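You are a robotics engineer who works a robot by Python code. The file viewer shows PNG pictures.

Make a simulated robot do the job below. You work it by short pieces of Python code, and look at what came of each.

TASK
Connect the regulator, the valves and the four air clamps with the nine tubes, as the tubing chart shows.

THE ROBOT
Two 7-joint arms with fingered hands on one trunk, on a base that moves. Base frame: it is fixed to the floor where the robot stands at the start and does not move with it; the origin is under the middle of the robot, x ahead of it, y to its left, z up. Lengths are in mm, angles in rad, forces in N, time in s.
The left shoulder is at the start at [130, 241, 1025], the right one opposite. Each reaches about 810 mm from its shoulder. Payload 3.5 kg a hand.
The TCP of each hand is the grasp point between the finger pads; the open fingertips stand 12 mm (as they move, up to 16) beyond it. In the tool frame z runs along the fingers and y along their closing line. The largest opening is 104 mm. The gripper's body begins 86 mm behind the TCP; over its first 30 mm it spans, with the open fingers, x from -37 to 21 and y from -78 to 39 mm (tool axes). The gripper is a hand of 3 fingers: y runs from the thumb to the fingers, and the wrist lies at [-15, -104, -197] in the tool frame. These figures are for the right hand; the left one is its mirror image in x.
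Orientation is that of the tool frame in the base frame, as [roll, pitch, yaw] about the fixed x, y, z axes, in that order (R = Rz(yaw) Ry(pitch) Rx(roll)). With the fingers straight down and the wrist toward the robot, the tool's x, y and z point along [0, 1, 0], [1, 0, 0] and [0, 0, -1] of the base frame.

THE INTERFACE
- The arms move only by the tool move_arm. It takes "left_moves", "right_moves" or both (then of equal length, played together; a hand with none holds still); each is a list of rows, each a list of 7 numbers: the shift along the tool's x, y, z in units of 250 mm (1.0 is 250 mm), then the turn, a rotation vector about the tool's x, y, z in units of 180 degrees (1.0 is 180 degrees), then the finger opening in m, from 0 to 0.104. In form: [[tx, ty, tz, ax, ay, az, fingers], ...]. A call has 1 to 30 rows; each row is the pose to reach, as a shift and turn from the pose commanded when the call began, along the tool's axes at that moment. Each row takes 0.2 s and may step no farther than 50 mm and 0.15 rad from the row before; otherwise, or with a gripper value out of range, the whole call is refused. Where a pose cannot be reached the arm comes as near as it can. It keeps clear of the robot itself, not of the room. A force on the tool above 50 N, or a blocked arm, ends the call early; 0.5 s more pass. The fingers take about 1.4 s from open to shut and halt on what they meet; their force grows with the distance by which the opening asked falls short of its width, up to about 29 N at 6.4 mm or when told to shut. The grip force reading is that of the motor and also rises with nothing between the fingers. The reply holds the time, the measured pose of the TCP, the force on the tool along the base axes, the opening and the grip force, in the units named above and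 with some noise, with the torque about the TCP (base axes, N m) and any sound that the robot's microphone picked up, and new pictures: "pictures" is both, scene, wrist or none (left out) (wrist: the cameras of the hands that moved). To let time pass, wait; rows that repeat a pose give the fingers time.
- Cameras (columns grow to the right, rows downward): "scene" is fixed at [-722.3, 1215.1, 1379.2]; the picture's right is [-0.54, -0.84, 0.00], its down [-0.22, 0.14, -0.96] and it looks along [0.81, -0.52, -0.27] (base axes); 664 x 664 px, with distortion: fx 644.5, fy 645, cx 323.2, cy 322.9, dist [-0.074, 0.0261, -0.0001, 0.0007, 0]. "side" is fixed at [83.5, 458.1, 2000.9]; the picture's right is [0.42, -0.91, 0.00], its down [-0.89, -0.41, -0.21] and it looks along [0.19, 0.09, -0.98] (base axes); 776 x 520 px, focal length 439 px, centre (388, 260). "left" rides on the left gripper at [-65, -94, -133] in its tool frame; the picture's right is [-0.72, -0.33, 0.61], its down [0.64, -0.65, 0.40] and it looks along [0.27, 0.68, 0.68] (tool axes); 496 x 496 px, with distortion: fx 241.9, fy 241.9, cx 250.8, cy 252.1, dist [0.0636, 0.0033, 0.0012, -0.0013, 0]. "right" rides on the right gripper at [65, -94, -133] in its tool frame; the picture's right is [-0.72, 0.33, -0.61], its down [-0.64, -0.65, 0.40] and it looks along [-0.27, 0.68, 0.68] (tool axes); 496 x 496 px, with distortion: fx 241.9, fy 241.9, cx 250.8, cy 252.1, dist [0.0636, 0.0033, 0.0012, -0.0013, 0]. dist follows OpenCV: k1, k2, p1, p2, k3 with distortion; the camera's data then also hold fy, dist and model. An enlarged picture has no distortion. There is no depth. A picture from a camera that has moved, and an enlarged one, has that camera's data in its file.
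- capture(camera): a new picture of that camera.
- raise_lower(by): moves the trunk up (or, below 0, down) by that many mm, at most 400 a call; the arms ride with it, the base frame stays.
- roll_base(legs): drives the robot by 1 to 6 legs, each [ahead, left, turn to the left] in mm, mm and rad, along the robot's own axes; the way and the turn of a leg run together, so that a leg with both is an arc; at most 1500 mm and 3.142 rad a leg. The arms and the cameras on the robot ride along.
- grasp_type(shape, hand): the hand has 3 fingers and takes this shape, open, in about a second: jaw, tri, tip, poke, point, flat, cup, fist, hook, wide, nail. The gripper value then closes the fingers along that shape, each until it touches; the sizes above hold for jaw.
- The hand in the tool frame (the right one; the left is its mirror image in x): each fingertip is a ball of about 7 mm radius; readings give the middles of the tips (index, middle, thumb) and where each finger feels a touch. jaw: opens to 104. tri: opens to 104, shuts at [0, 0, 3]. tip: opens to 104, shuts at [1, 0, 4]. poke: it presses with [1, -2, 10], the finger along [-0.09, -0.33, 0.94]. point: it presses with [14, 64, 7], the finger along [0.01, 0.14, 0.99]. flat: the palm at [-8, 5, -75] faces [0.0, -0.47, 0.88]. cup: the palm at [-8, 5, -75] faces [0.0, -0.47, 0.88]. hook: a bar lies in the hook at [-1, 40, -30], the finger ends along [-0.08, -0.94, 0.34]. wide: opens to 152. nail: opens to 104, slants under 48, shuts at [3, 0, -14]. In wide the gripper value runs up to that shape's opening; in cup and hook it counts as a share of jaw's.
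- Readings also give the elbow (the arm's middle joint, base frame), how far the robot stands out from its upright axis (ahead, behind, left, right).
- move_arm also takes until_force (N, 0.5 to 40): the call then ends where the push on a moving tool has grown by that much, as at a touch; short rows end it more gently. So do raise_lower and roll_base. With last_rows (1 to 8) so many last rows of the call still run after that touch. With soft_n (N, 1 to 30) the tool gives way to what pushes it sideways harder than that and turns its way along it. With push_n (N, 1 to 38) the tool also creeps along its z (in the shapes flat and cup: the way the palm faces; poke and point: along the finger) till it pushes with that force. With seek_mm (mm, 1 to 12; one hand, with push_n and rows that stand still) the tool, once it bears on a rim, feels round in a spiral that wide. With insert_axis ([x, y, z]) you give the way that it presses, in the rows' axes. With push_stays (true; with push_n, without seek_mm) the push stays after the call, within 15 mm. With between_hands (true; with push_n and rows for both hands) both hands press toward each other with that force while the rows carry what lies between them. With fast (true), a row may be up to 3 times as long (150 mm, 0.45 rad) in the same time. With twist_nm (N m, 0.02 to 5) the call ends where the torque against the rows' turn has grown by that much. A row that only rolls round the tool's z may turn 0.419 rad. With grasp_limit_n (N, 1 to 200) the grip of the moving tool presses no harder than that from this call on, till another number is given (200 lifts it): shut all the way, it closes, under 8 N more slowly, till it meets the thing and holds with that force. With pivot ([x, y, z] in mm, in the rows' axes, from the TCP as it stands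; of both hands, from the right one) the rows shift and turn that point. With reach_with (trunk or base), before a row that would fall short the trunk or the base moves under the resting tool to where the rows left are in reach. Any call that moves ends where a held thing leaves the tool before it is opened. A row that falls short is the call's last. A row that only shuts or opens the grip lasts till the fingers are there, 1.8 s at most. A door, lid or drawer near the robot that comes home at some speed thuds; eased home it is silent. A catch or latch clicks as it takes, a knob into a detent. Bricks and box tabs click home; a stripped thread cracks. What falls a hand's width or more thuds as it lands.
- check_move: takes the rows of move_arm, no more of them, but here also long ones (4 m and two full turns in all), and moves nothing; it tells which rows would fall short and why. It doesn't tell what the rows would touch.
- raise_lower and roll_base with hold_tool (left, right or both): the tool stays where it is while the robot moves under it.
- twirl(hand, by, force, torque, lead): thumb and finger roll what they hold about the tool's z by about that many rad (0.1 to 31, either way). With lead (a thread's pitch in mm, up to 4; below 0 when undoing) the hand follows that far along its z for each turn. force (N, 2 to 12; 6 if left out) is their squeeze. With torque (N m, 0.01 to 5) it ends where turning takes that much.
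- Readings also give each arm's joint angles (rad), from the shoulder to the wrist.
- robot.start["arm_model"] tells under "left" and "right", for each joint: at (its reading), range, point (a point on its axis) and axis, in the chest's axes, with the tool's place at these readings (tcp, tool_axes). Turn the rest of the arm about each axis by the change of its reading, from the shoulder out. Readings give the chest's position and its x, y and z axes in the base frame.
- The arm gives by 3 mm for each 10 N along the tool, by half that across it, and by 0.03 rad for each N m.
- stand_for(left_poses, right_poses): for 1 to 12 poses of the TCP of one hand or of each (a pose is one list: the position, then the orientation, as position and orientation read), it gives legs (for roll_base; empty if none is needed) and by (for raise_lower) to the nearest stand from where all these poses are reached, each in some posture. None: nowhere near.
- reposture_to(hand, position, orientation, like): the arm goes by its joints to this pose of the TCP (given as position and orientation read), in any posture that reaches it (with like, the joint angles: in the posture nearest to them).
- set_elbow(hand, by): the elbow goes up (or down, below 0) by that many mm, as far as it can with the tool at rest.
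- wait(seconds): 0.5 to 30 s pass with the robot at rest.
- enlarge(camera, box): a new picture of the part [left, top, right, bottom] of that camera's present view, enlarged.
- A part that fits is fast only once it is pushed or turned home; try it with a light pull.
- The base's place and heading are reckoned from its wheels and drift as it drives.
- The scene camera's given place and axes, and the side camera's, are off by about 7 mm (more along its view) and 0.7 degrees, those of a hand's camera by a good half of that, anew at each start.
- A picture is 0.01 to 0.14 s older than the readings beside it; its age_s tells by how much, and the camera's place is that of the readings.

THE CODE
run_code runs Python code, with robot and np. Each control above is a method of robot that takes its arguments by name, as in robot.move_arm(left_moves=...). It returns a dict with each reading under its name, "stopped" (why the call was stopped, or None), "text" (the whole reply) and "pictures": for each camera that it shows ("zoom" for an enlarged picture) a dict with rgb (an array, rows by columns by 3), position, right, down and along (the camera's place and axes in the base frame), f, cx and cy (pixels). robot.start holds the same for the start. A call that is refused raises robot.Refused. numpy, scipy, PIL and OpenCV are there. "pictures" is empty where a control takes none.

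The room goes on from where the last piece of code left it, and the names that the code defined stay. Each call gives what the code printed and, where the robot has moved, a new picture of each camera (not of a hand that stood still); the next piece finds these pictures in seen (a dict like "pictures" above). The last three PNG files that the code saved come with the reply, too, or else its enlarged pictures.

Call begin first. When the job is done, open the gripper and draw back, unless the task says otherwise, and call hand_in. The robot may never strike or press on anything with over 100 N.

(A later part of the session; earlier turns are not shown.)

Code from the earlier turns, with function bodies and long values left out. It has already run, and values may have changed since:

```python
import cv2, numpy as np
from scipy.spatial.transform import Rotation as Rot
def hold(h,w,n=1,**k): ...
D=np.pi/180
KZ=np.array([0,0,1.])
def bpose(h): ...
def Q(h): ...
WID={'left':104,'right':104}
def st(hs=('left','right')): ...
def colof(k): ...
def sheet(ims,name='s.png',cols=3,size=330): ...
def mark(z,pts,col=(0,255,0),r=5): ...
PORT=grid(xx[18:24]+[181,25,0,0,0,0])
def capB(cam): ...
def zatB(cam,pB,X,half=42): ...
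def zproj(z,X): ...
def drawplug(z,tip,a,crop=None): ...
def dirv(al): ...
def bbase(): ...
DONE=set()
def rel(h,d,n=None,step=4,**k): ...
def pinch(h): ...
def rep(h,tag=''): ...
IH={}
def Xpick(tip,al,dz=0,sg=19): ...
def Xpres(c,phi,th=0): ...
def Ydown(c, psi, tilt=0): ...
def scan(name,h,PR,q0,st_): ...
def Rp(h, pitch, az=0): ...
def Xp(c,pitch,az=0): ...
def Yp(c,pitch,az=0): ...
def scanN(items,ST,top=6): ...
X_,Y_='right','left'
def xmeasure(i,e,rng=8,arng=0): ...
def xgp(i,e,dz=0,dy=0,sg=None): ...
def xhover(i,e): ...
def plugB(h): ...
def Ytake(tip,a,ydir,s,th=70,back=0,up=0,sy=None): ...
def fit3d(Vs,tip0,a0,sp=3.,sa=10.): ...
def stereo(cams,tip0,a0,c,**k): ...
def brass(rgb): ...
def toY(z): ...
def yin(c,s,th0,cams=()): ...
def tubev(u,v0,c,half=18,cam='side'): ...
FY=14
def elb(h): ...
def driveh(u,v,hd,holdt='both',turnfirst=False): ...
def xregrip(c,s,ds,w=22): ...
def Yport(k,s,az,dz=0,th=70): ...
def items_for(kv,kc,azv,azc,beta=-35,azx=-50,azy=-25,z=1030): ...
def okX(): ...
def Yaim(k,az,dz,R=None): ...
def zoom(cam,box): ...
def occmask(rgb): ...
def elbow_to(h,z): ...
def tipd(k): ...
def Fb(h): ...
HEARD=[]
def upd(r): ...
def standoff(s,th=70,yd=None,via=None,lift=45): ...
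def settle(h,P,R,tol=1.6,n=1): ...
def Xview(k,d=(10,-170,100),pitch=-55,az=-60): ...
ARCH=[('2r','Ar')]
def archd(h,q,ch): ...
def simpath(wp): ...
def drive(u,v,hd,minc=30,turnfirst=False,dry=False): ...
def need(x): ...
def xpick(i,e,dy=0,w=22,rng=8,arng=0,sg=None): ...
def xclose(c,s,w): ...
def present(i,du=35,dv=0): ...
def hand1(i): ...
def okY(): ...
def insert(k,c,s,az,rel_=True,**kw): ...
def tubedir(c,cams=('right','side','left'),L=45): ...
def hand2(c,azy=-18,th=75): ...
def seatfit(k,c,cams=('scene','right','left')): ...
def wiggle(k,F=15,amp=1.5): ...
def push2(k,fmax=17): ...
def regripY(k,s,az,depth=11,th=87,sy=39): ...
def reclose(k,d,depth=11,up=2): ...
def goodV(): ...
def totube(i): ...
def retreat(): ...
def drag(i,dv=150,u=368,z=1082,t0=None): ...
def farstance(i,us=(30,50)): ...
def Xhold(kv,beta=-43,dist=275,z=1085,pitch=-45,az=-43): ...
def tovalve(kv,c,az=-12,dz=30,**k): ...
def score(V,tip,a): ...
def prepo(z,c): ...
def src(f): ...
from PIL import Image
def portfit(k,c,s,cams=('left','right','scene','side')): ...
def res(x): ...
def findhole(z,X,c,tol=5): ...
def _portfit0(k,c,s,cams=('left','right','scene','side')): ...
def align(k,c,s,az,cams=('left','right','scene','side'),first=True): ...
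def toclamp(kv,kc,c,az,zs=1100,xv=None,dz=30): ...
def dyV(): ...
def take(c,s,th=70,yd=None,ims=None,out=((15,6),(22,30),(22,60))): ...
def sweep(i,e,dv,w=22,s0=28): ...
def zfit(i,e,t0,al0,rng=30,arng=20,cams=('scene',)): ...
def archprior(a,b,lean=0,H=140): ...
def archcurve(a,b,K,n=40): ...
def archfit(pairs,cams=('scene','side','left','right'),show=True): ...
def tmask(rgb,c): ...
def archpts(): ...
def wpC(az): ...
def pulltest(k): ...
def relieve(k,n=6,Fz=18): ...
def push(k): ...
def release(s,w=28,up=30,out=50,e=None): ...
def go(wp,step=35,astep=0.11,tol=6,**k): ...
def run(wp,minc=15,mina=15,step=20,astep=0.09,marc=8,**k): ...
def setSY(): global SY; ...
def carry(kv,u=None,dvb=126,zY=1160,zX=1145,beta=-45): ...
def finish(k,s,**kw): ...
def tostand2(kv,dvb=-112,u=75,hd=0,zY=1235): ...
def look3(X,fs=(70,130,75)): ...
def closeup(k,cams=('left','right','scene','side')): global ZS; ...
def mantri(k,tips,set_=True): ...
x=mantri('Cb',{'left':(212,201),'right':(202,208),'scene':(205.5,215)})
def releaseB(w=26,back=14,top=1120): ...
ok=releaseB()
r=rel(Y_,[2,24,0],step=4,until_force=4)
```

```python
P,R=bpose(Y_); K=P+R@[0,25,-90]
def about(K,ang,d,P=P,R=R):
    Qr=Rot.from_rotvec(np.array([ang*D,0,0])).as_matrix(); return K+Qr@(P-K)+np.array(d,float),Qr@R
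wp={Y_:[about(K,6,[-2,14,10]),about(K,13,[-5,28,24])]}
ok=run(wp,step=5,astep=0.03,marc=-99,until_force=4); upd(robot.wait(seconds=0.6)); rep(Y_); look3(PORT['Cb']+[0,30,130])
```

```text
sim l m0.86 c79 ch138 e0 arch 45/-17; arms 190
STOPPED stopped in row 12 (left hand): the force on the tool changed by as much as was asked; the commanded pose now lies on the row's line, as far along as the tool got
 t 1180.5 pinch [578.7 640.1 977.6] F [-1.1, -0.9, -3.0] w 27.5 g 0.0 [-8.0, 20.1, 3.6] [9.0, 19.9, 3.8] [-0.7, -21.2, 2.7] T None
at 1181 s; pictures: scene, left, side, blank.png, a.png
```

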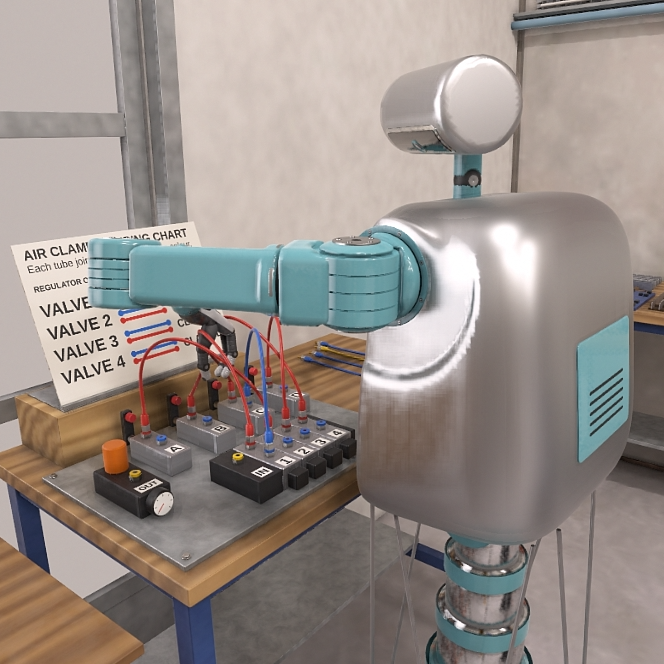

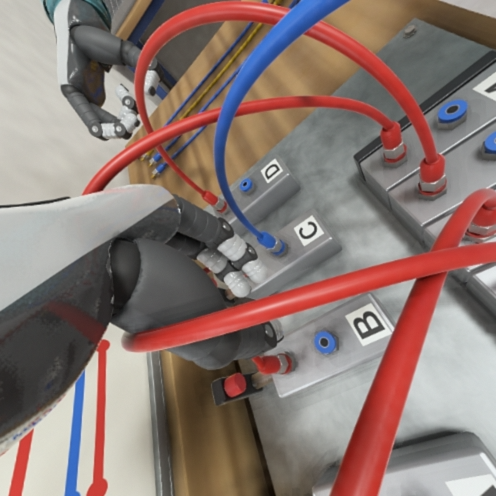

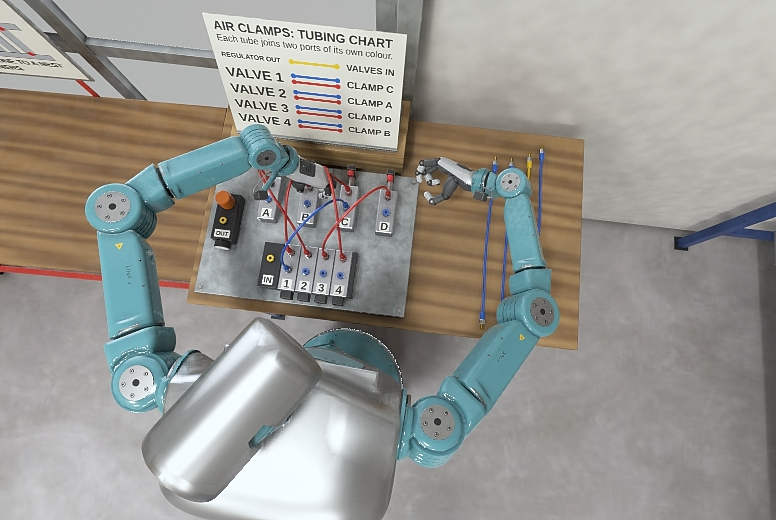

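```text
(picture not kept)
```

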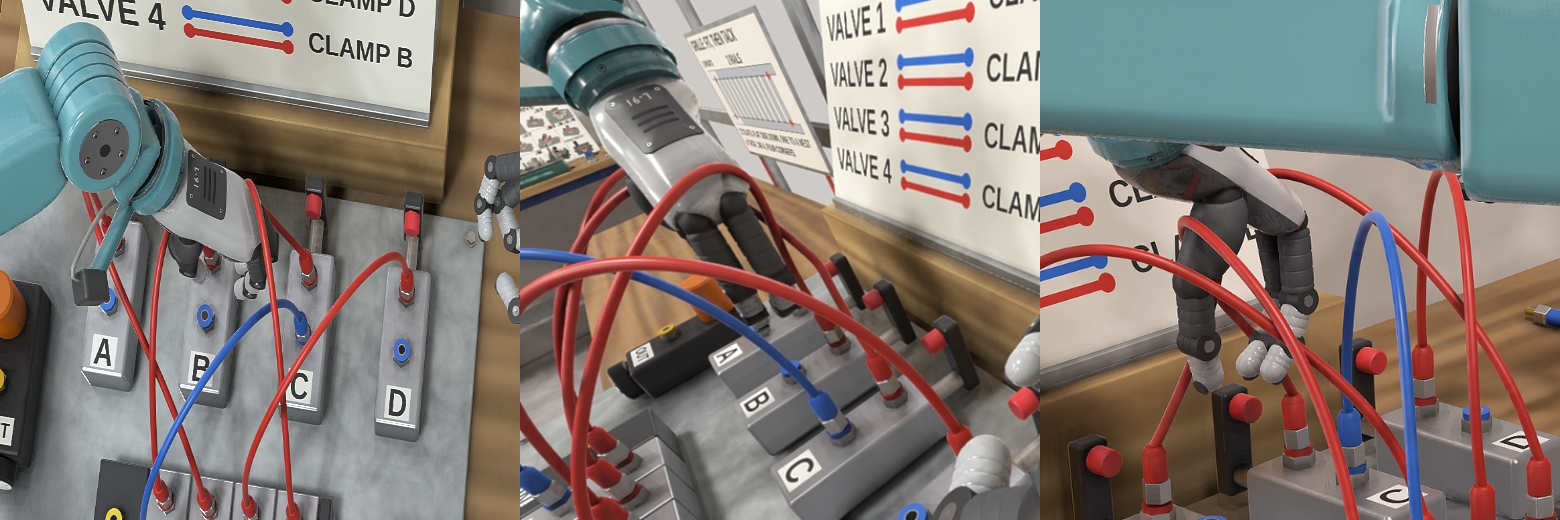

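```python
rel(Y_,[0,0,-8],step=4); P,R=bpose(Y_); K=P+R@[0,15,-110]
wp={Y_:[about(K,12,[-4,-3,-2],P,R),about(K,26,[-8,-6,-4],P,R)]}
ok=run(wp,step=5,astep=0.03,marc=-99,until_force=4); upd(robot.wait(seconds=0.6)); rep(Y_); st(('left',)); look3(PORT['Cb']+[0,50,140])
```

```text
sim l m0.67 c89 ch118 e0 arch 74/-5; arms 217
STOPPED stopped in row 14 (left hand): the force on the tool changed by as much as was asked; the commanded pose now lies on the row's line, as far along as the tool got
 t 1185.3 pinch [573.4 671.6 981.6] F [0.4, -1.6, -2.7] w 28.3 g 0.1 [-8.0, 20.1, 3.6] [9.0, 19.9, 3.8] [0.2, -21.5, 3.3] T None
left [573.4 670.4 985.7] F [0.4, -1.6, -2.7] w 28.3 g 0.1 q [ 1.82  0.41 -1.86  1.43  1.74 -1.23 -0.41] m0.70 c90
at 1185 s; pictures: scene, left, side, blank.png, a.png
```

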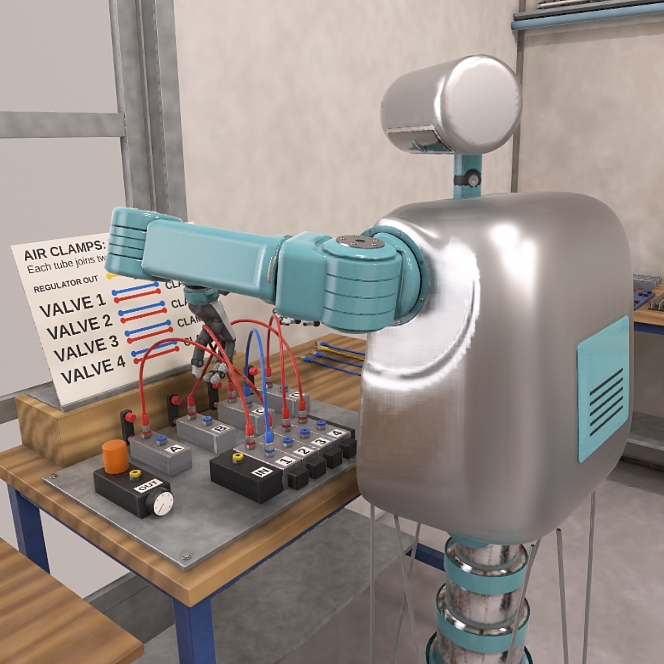

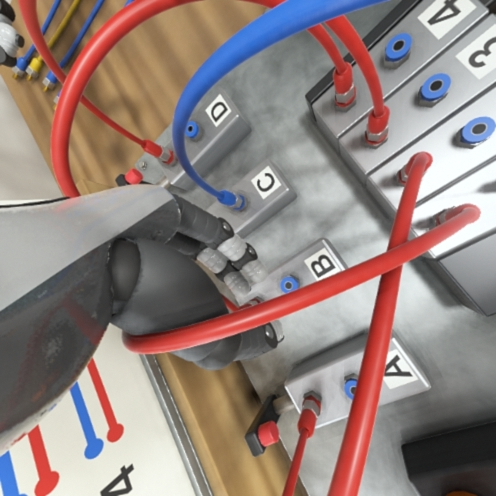

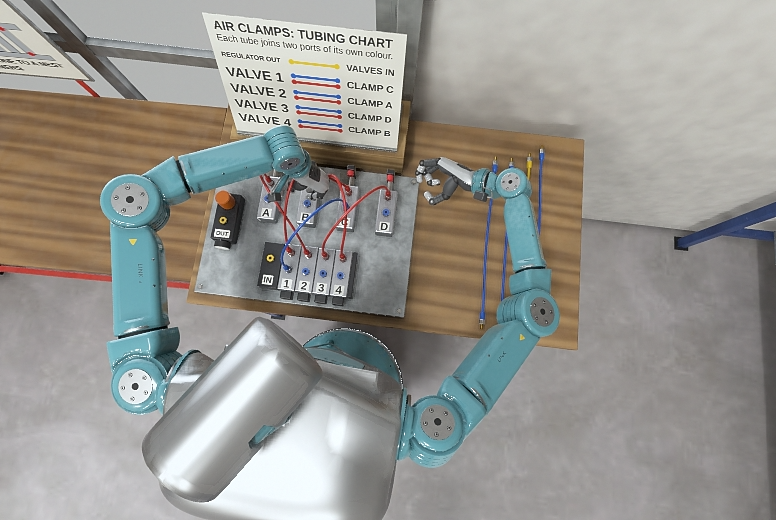

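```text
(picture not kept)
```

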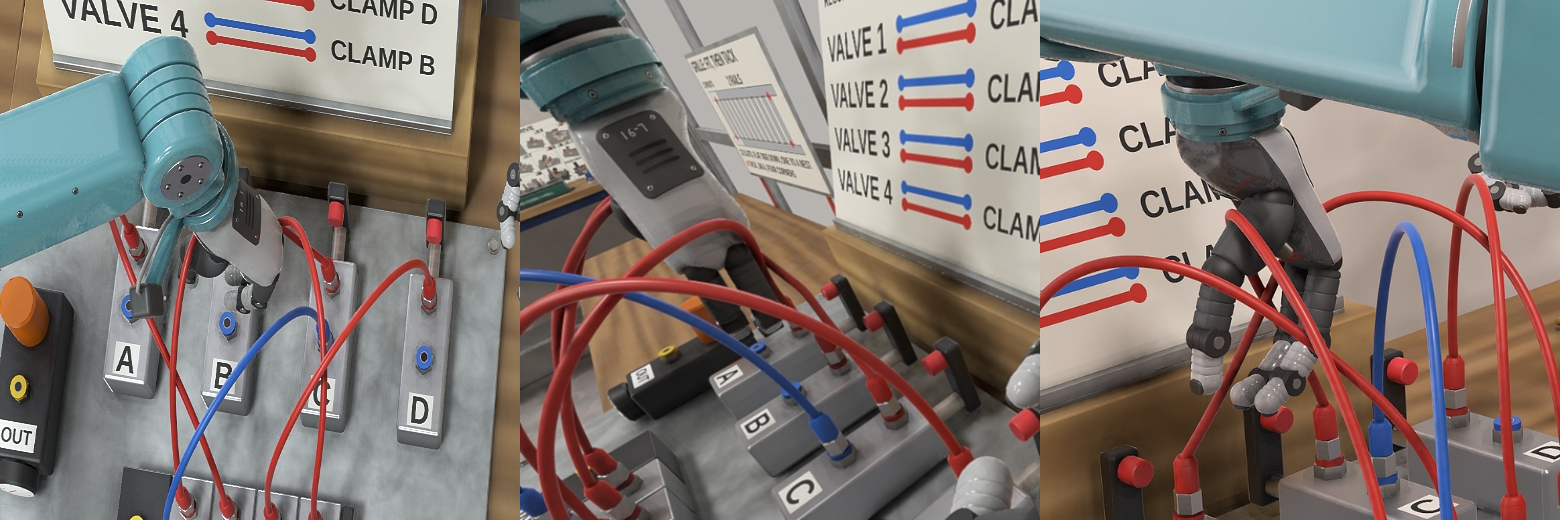

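```python
P,R=bpose(Y_); K=P+R@[0,0,-90]
ok=run({Y_:[about(K,-2,[-2,-12,-4],P,R),about(K,-6,[-6,-28,-4],P,R)]},step=5,astep=0.03,marc=-99,until_force=5); WID[Y_]=8; hold(Y_,8,2); upd(robot.wait(seconds=0.6)); rep(Y_); look3(PORT['Cb']+[0,50,140])
```

```text
sim l m0.74 c84 ch119 e0 arch 81/-21; arms 196
 t 1189.4 pinch [568.  633.7 976.1] F [0.7, 0.0, -0.2] w 7.2 g 0.1 [-8.5, 10.9, 4.0] [9.0, 10.9, 3.6] [-0.4, -11.9, 2.7] T None
at 1189 s; pictures: scene, left, side, blank.png, a.png
```

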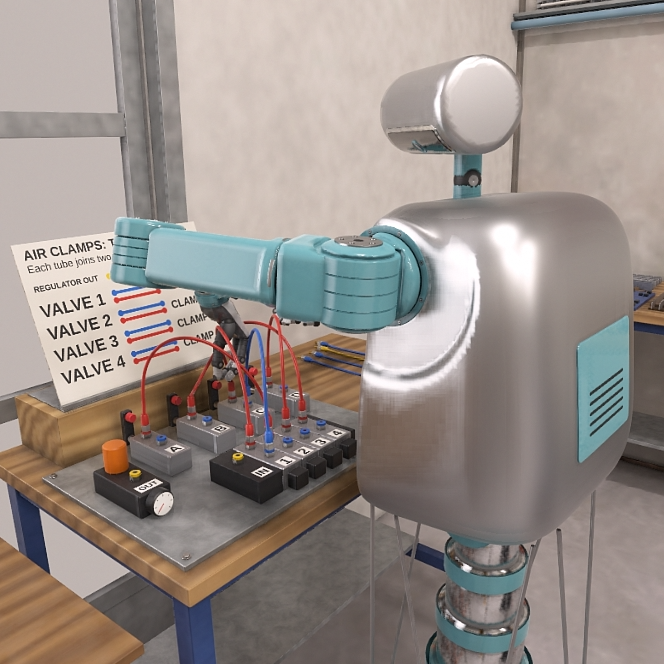

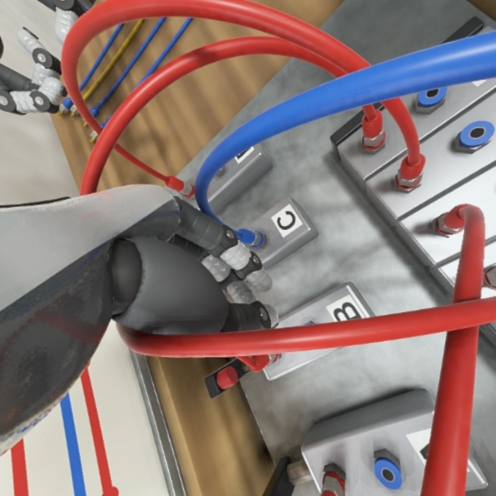

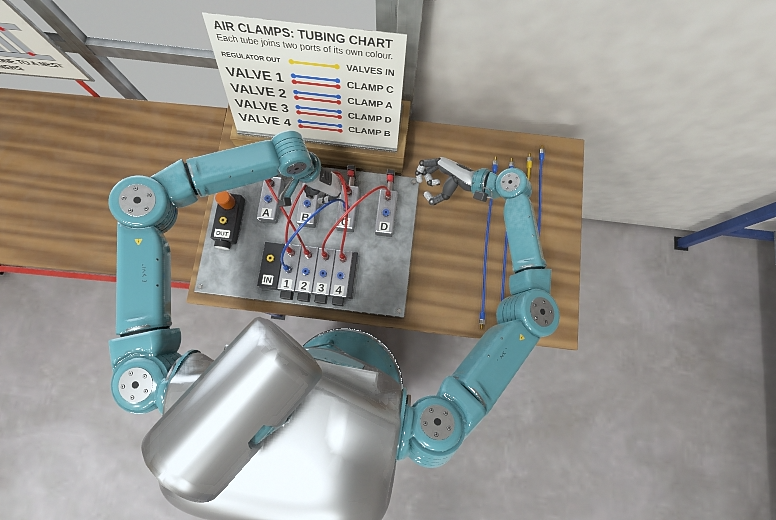

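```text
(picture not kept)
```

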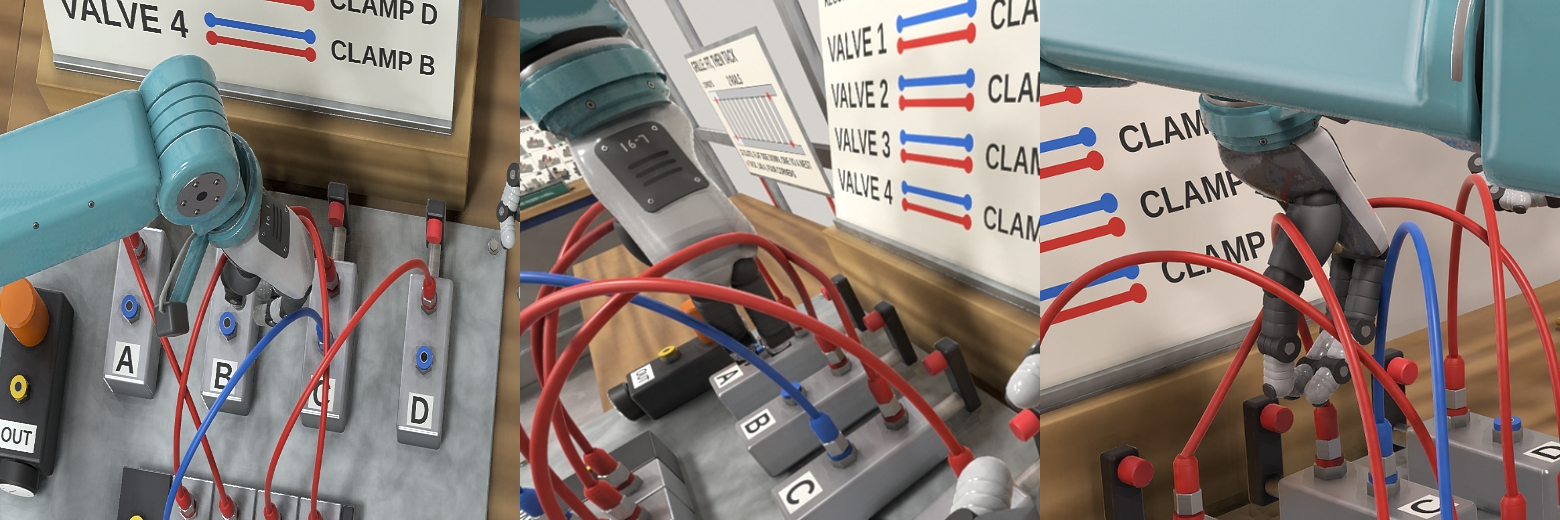

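```python
for i in range(9):
    r=rel(Y_,[-3,-1.5,16],step=4,until_force=3); print(pinch(Y_).round(),Fb(Y_).round(1),bool(r['stopped']))
    if r['stopped']: break
look3(PORT['Cb']+[0,50,140])
```

```text
[565. 633. 993.] [-1.4  0.5 -2.6] False
[563. 631. 998.] [-0.7 -0.1 -1.9] True
at 1192 s; pictures: scene, left, side, blank.png, a.png
```

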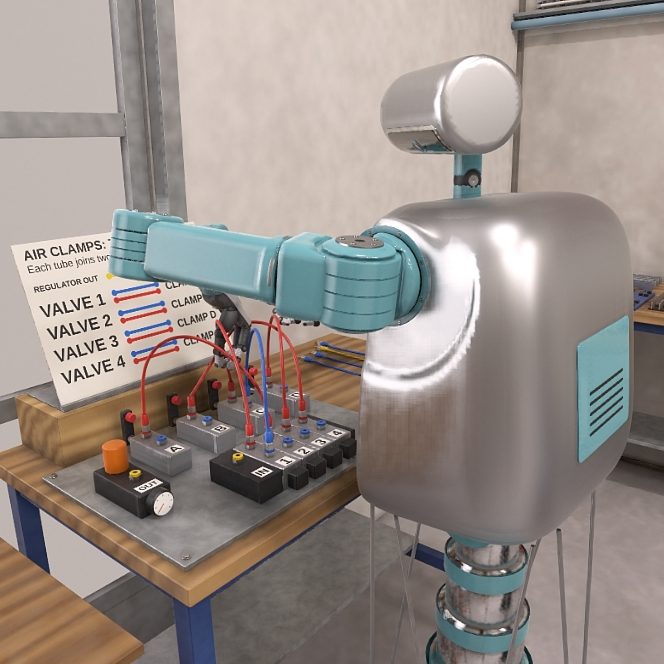

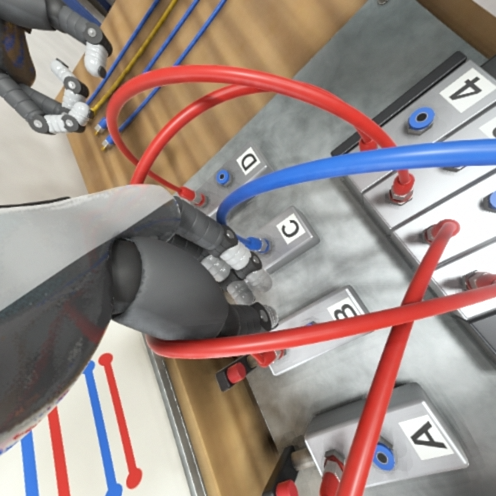

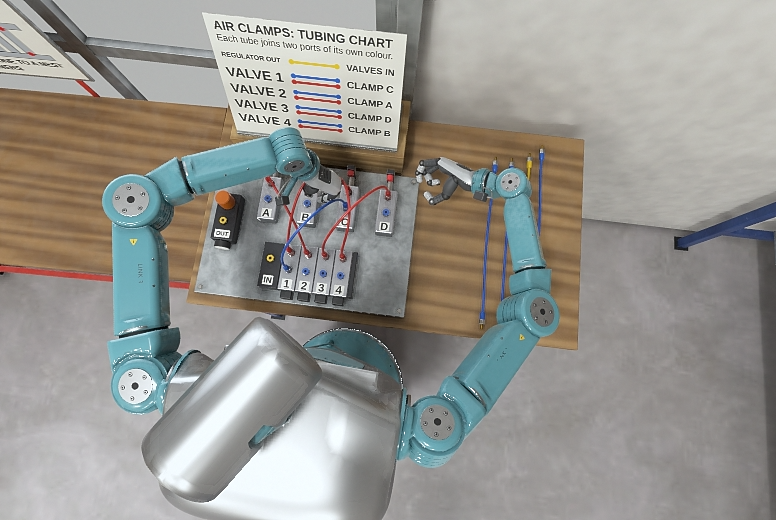

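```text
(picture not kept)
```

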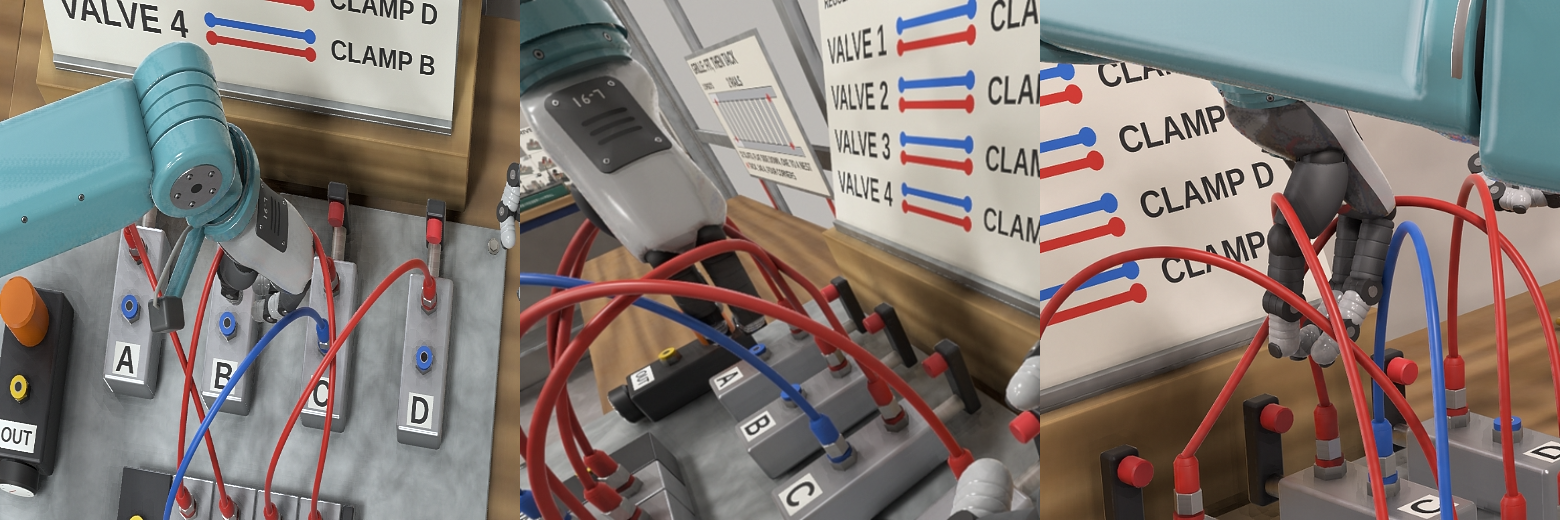

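```python
P,R=bpose(Y_); K=P+R@[0,10,-85]
ok=run({Y_:[about(K,-8,[0,-6,0],P,R),about(K,-20,[-2,-14,6],P,R)]},step=5,astep=0.03,marc=-99,until_force=4); rep(Y_)
for i in range(7):
    r=rel(Y_,[-2,-1,16],step=4,until_force=3); print(pinch(Y_).round(),Fb(Y_).round(1),bool(r['stopped']))
    if r['stopped'] or Fb(Y_)[2]<-3.5: break
look3(PORT['Cb']+[0,50,140])
```

```text
sim l m0.83 c110 ch123 e0 arch 77/-10; arms 170
 t 1195.1 pinch [561.5 589.6 992.7] F [0.1, 1.3, -0.4] w 7.5 g 0.0 [-8.5, 10.9, 4.0] [9.0, 10.9, 3.6] [-0.4, -11.9, 2.7] T None
[ 560.  587. 1009.] [-0.3  0.7 -0.5] False
[ 557.  587. 1024.] [-0.2  1.7 -1. ] False
[ 556.  584. 1042.] [-0.2 -0.4 -0.5] False
[ 555.  584. 1057.] [-0.4  0.7  1.1] False
[ 553.  583. 1074.] [-0.5  0.2  0.8] False
[ 550.  582. 1088.] [-0.3  0.4 -0.7] False
[ 546.  582. 1104.] [ 0.2 -0.2 -0.8] False
at 1206 s; pictures: scene, left, side, blank.png, a.png
```

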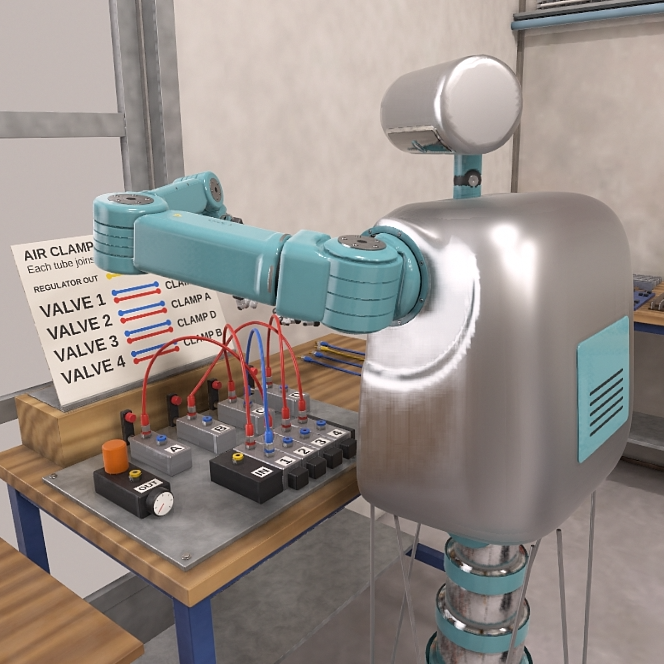

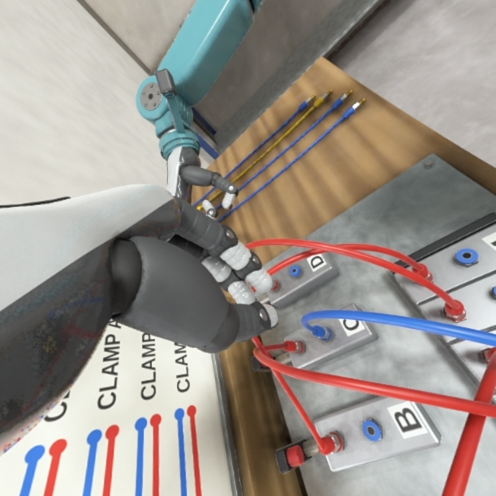

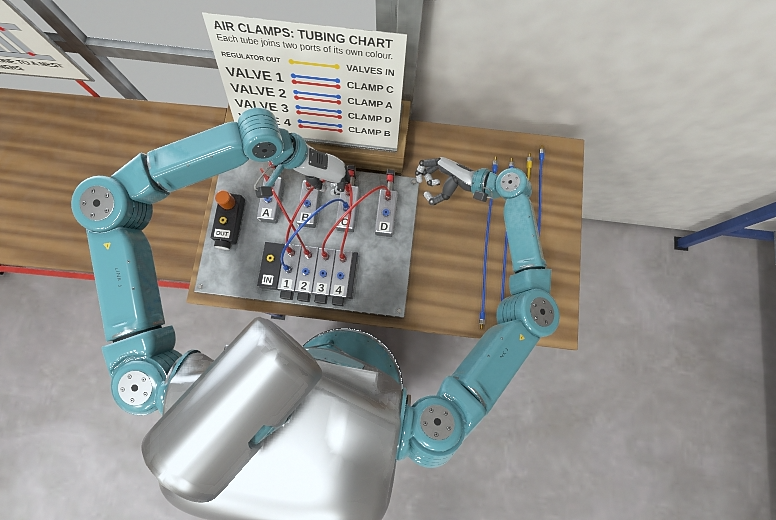

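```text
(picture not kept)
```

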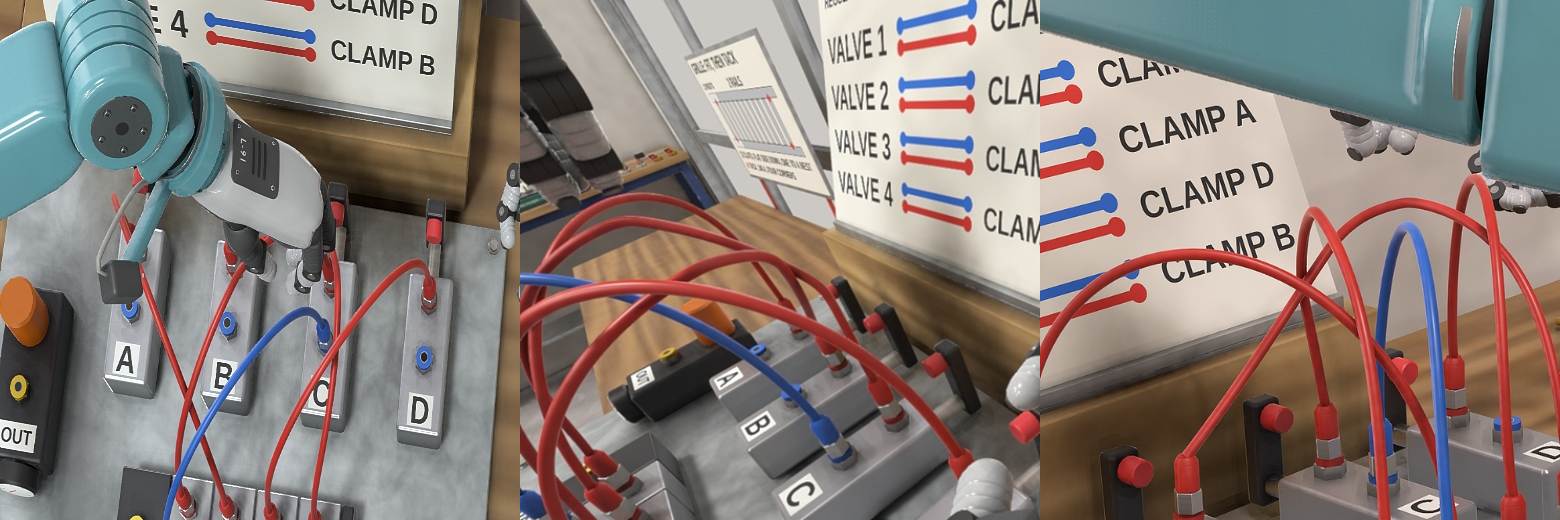

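```python
def retreat():
    c=pinch(Y_); w=[Yp([c[0],c[1],1060],2,10)] if c[2]<1050 else []
    need(run({Y_:w+[Yp([c[0]-12,c[1],max(1160,c[2]+10)],14,10)],X_:[Xp([max(pinch(X_)[0]-10,600),pinch(X_)[1]-30,1150],-35,-45)]},step=30,marc=-20))
    need(run({Y_:[Yp([540,bbase()[1]+170,1185],-5,-10)],X_:[Xp([480,bbase()[1]-230,1140],0,0)]},step=35)); elbow_to(Y_,1230)
WID[Y_]=28; retreat(); upd(robot.wait(seconds=0.6))
ims=[]
for k in('Br','Cr','4r','1r','Cb'): ims+=seatfit(k,colof(k),('scene',))
ims+=seatfit('Cb','b',('left',)); sheet(ims); archfit(ARCH)
```

```text
sim l m0.68 c234 ch134 e0 arch 189/67; r m0.52 c129 ch153 e0 arch 279/117; arms 193
  sim l m0.36 c250 ch146 e0 arch 230/108; r m0.48 c197 ch156 e0 arch 345/177; arms 203
 elbow left [ 370.  973. 1289.]
2r Ar cost 37 [[451.0, 653.0, 994.0], [493.0, 679.0, 1053.0], [557.0, 726.0, 1074.0], [619.0, 776.0, 935.0]]
4r Br cost 56 [[459.0, 548.0, 1002.0], [522.0, 536.0, 1053.0], [573.0, 551.0, 1056.0], [604.0, 623.0, 995.0]]
3r Dr cost 75 [[448.0, 593.0, 1000.0], [480.0, 562.0, 1055.0], [508.0, 539.0, 1074.0], [619.0, 461.0, 936.0]]
1r Cr cost 49 [[450.0, 684.0, 995.0], [495.0, 657.0, 1061.0], [542.0, 632.0, 1074.0], [615.0, 584.0, 1005.0]]
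1b Cb cost 78 [[404.0, 686.0, 1001.0], [441.0, 654.0, 1064.0], [491.0, 614.0, 1074.0], [552.0, 580.0, 1016.0]]
at 1210 s; pictures: scene, right, left, side, blank.png, s.png, arch.png
```

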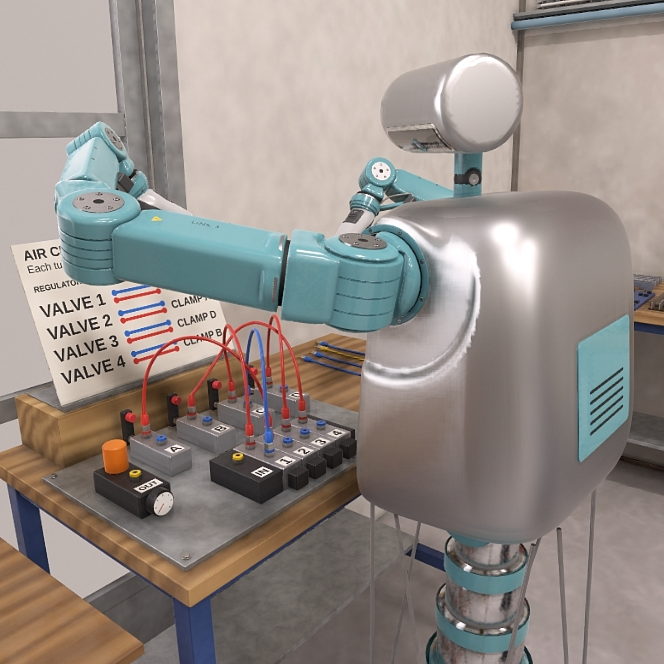

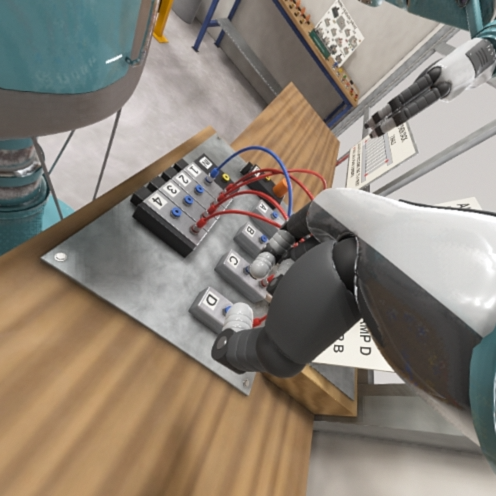

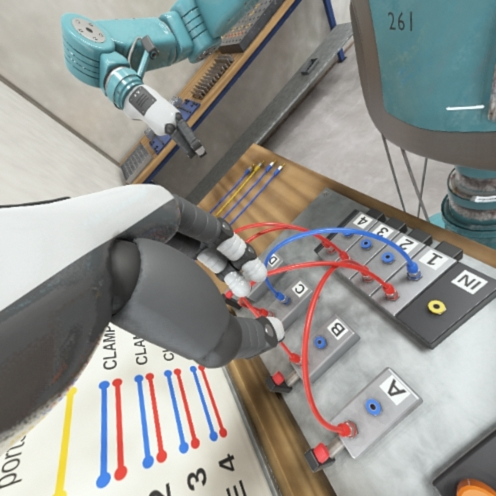

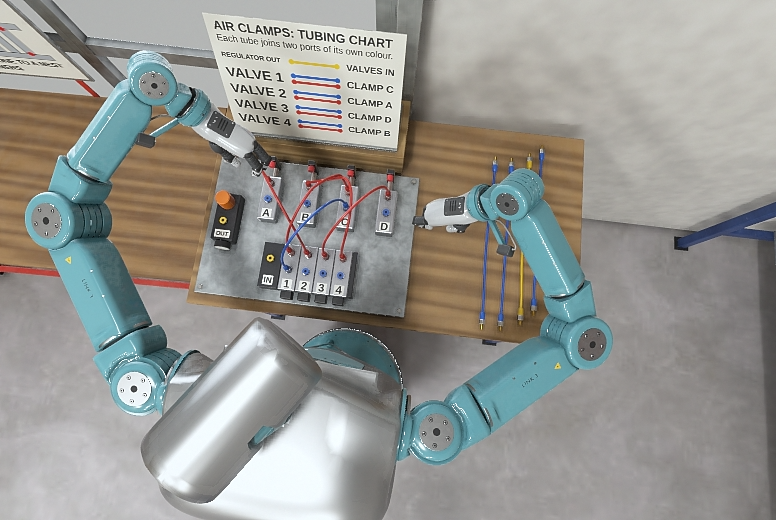

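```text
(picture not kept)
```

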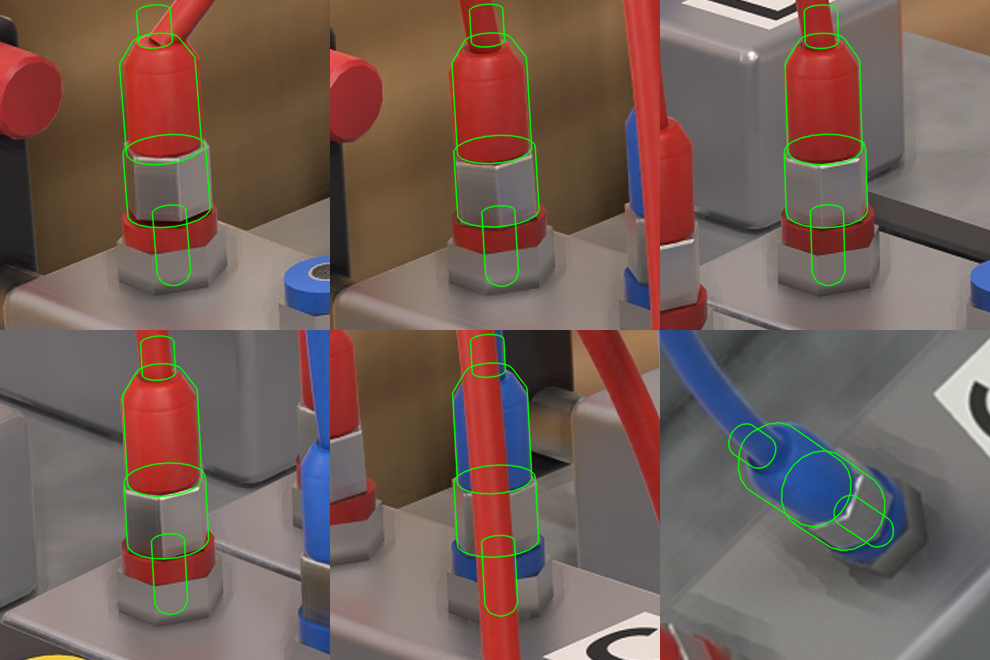

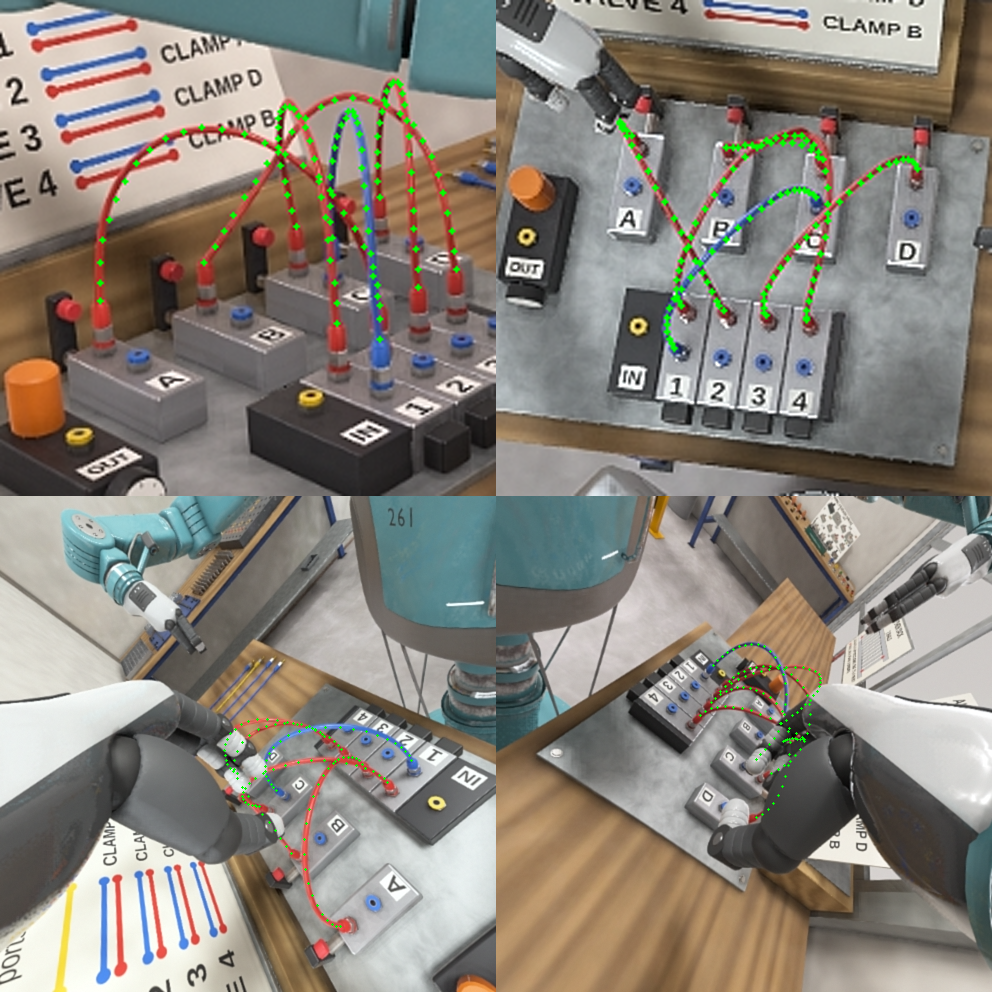

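```python
def seatzoom(ks,cam='scene',h=11,sz=260):
    out=[]
    for k in ks:
        z=zatB(cam,capB(cam),PORT[k]+[0,0,5],h)
        if z is None: continue
        im=z['rgb'].copy(); th=np.linspace(0,2*np.pi,30)
        for zz in(0,12):
            for q in zproj(z,PORT[k]+np.c_[8*np.cos(th),8*np.sin(th),zz+0*th]): cv2.circle(im,tuple(np.round(q).astype(int)),2,(0,255,0),-1)
        im=cv2.resize(im,(sz,sz),interpolation=cv2.INTER_AREA); cv2.putText(im,k,(4,20),0,0.7,(255,255,0),2); out.append(im)
    while len(out)%5: out.append(np.zeros((sz,sz,3),np.uint8))
    Image.fromarray(np.vstack([np.hstack(out[i:i+5]) for i in range(0,len(out),5)])).save('a.png')
seatzoom(['Ar','Br','Cr','Dr','Cb','1r','2r','3r','4r','1b']); print(HEARD)
```

```text
[(448.0, 'snap'), (554.9, 'snap'), (622.1, 'snap'), (730.6, 'snap'), (777.6, 'snap'), (827.5, 'thud'), (932.1, 'snap'), (1001.9, 'snap'), (1105.8, 'snap'), (1164.6, 'snap')]
at 1210 s; pictures: blank.png, a.png
```

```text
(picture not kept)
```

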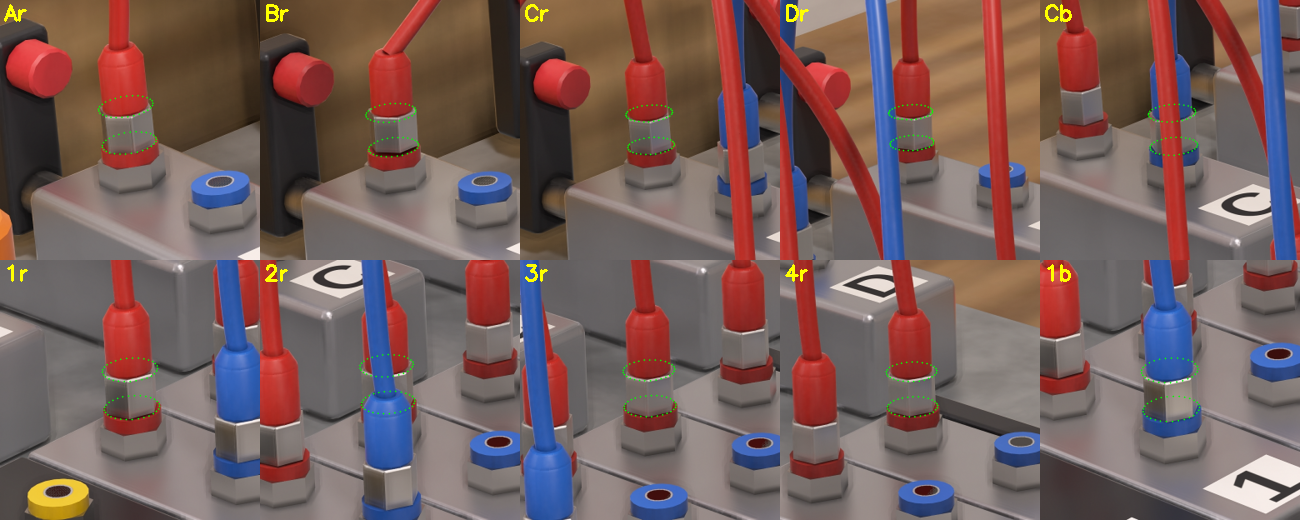

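```python
k='Br'; az=45; P,R=Yp(PORT[k]+[0,0,38-13],-3,az); e=dirv(az+90); WID[Y_]=26
W=[(P+e*30+[10,0,200],R),(P+e*14+[6,0,90],R),(P+e*3+[0,0,30],R),(P,R)]
need(run({Y_:[W[0]],X_:[Xp([600,420,1150],-45,-50)]},step=25)); elbow_to(Y_,1240)
ok=run({Y_:W[1:3]},step=8,marc=-99,until_force=4); elbow_to(Y_,1210); upd(robot.wait(seconds=0.6)); rep(Y_); print(Q(Y_))
ims=seatfit(k,'r',('scene','left')); sheet([mark(drawplug(zatB('scene',capB('scene'),PORT[k]+[0,0,40],36),PORT[k]-[0,0,14],-KZ,50),[])]+ims)
```

```text
sim l m0.45 c164 ch159 e0 arch 207/82; r m0.50 c157 ch145 e0 arch 283/131; arms 221
 elbow left [ 360.  984. 1294.]
  sim l m0.85 c58 ch159 e0 arch 39/2; arms 222
 elbow left [ 383.  967. 1225.]
 t 1221.5 pinch [614.  673.6 957.4] F [0.2, 0.1, -0.2] w 25.5 g 0.0 [-8.6, 19.8, 4.6] [9.0, 19.7, 4.4] [0.6, -20.2, 3.1] T None
[ 1.68  0.72 -1.82  1.62  1.46 -0.68  0.24]
at 1222 s; pictures: scene, right, left, side, blank.png, s.png
```

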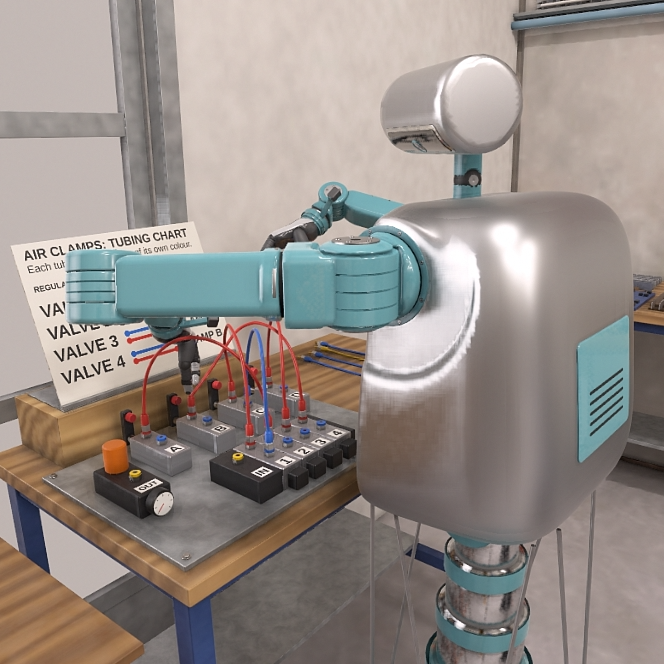

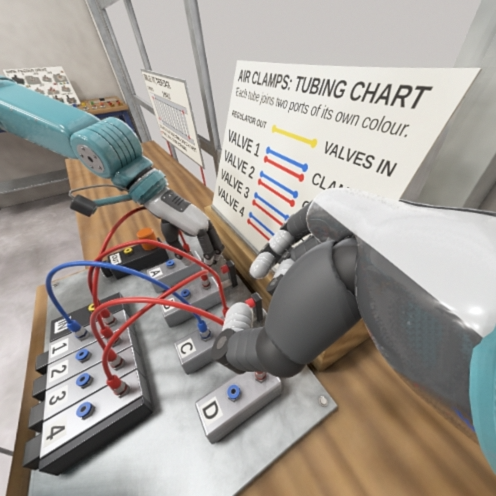

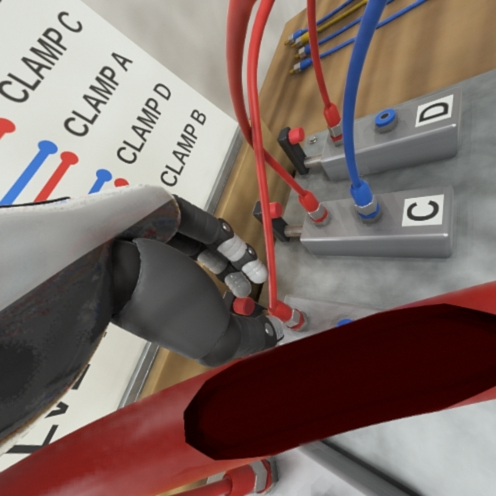

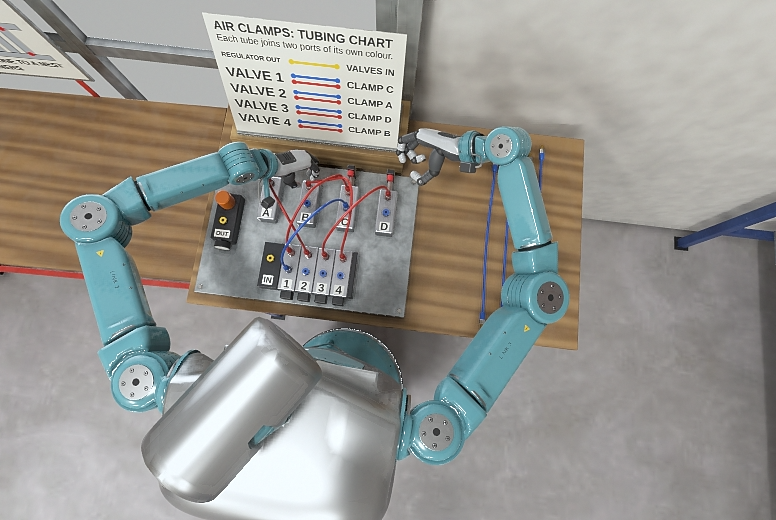

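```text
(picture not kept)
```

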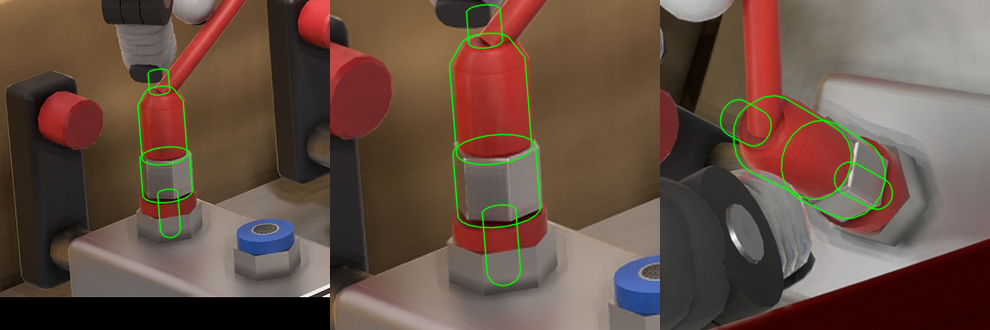

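```python
WID[Y_]=22; hold(Y_,22,2); P,R=W[3]
r=rel(Y_,P-bpose(Y_)[0]+[0,0,1],step=3,until_force=3); upd(robot.wait(seconds=0.6)); print(r['stopped'],(P-bpose(Y_)[0]).round(1)); rep(Y_)
if np.linalg.norm(P-bpose(Y_)[0])<4.5:
    WID[Y_]=0; hold(Y_,0,2,grasp_limit_n=8); hold(Y_,0,2,grasp_limit_n=FY); Pn,Rn=bpose(Y_); IH[Y_]=(Rn.T@(PORT[k]-[0,0,13]-Pn),Rn.T@-KZ,None); rep(Y_,'regrip')
sheet(seatfit(k,'r',('scene','left','right')))
```

```text
None [-0.5  0.9 -0.3]
 t 1225.4 pinch [619.  670.1 927.3] F [0.2, 0.7, 0.1] w 22.7 g 0.0 [-9.2, 18.2, 4.2] [9.0, 18.1, 4.3] [0.0, -19.4, 2.7] T None
regrip t 1227.7 pinch [619.4 670.3 927.5] F [1.7, 0.3, 0.6] w 1.0 g 9.7 [-10.0, 5.5, 4.7] [9.4, 8.1, 4.5] [-0.4, -12.3, 2.6] T [[-6.0, 2.6, 5.1], [4.2, 3.5, 8.3], [-0.2, -7.7, 3.7]]
at 1228 s; pictures: scene, left, side, blank.png, s.png
```

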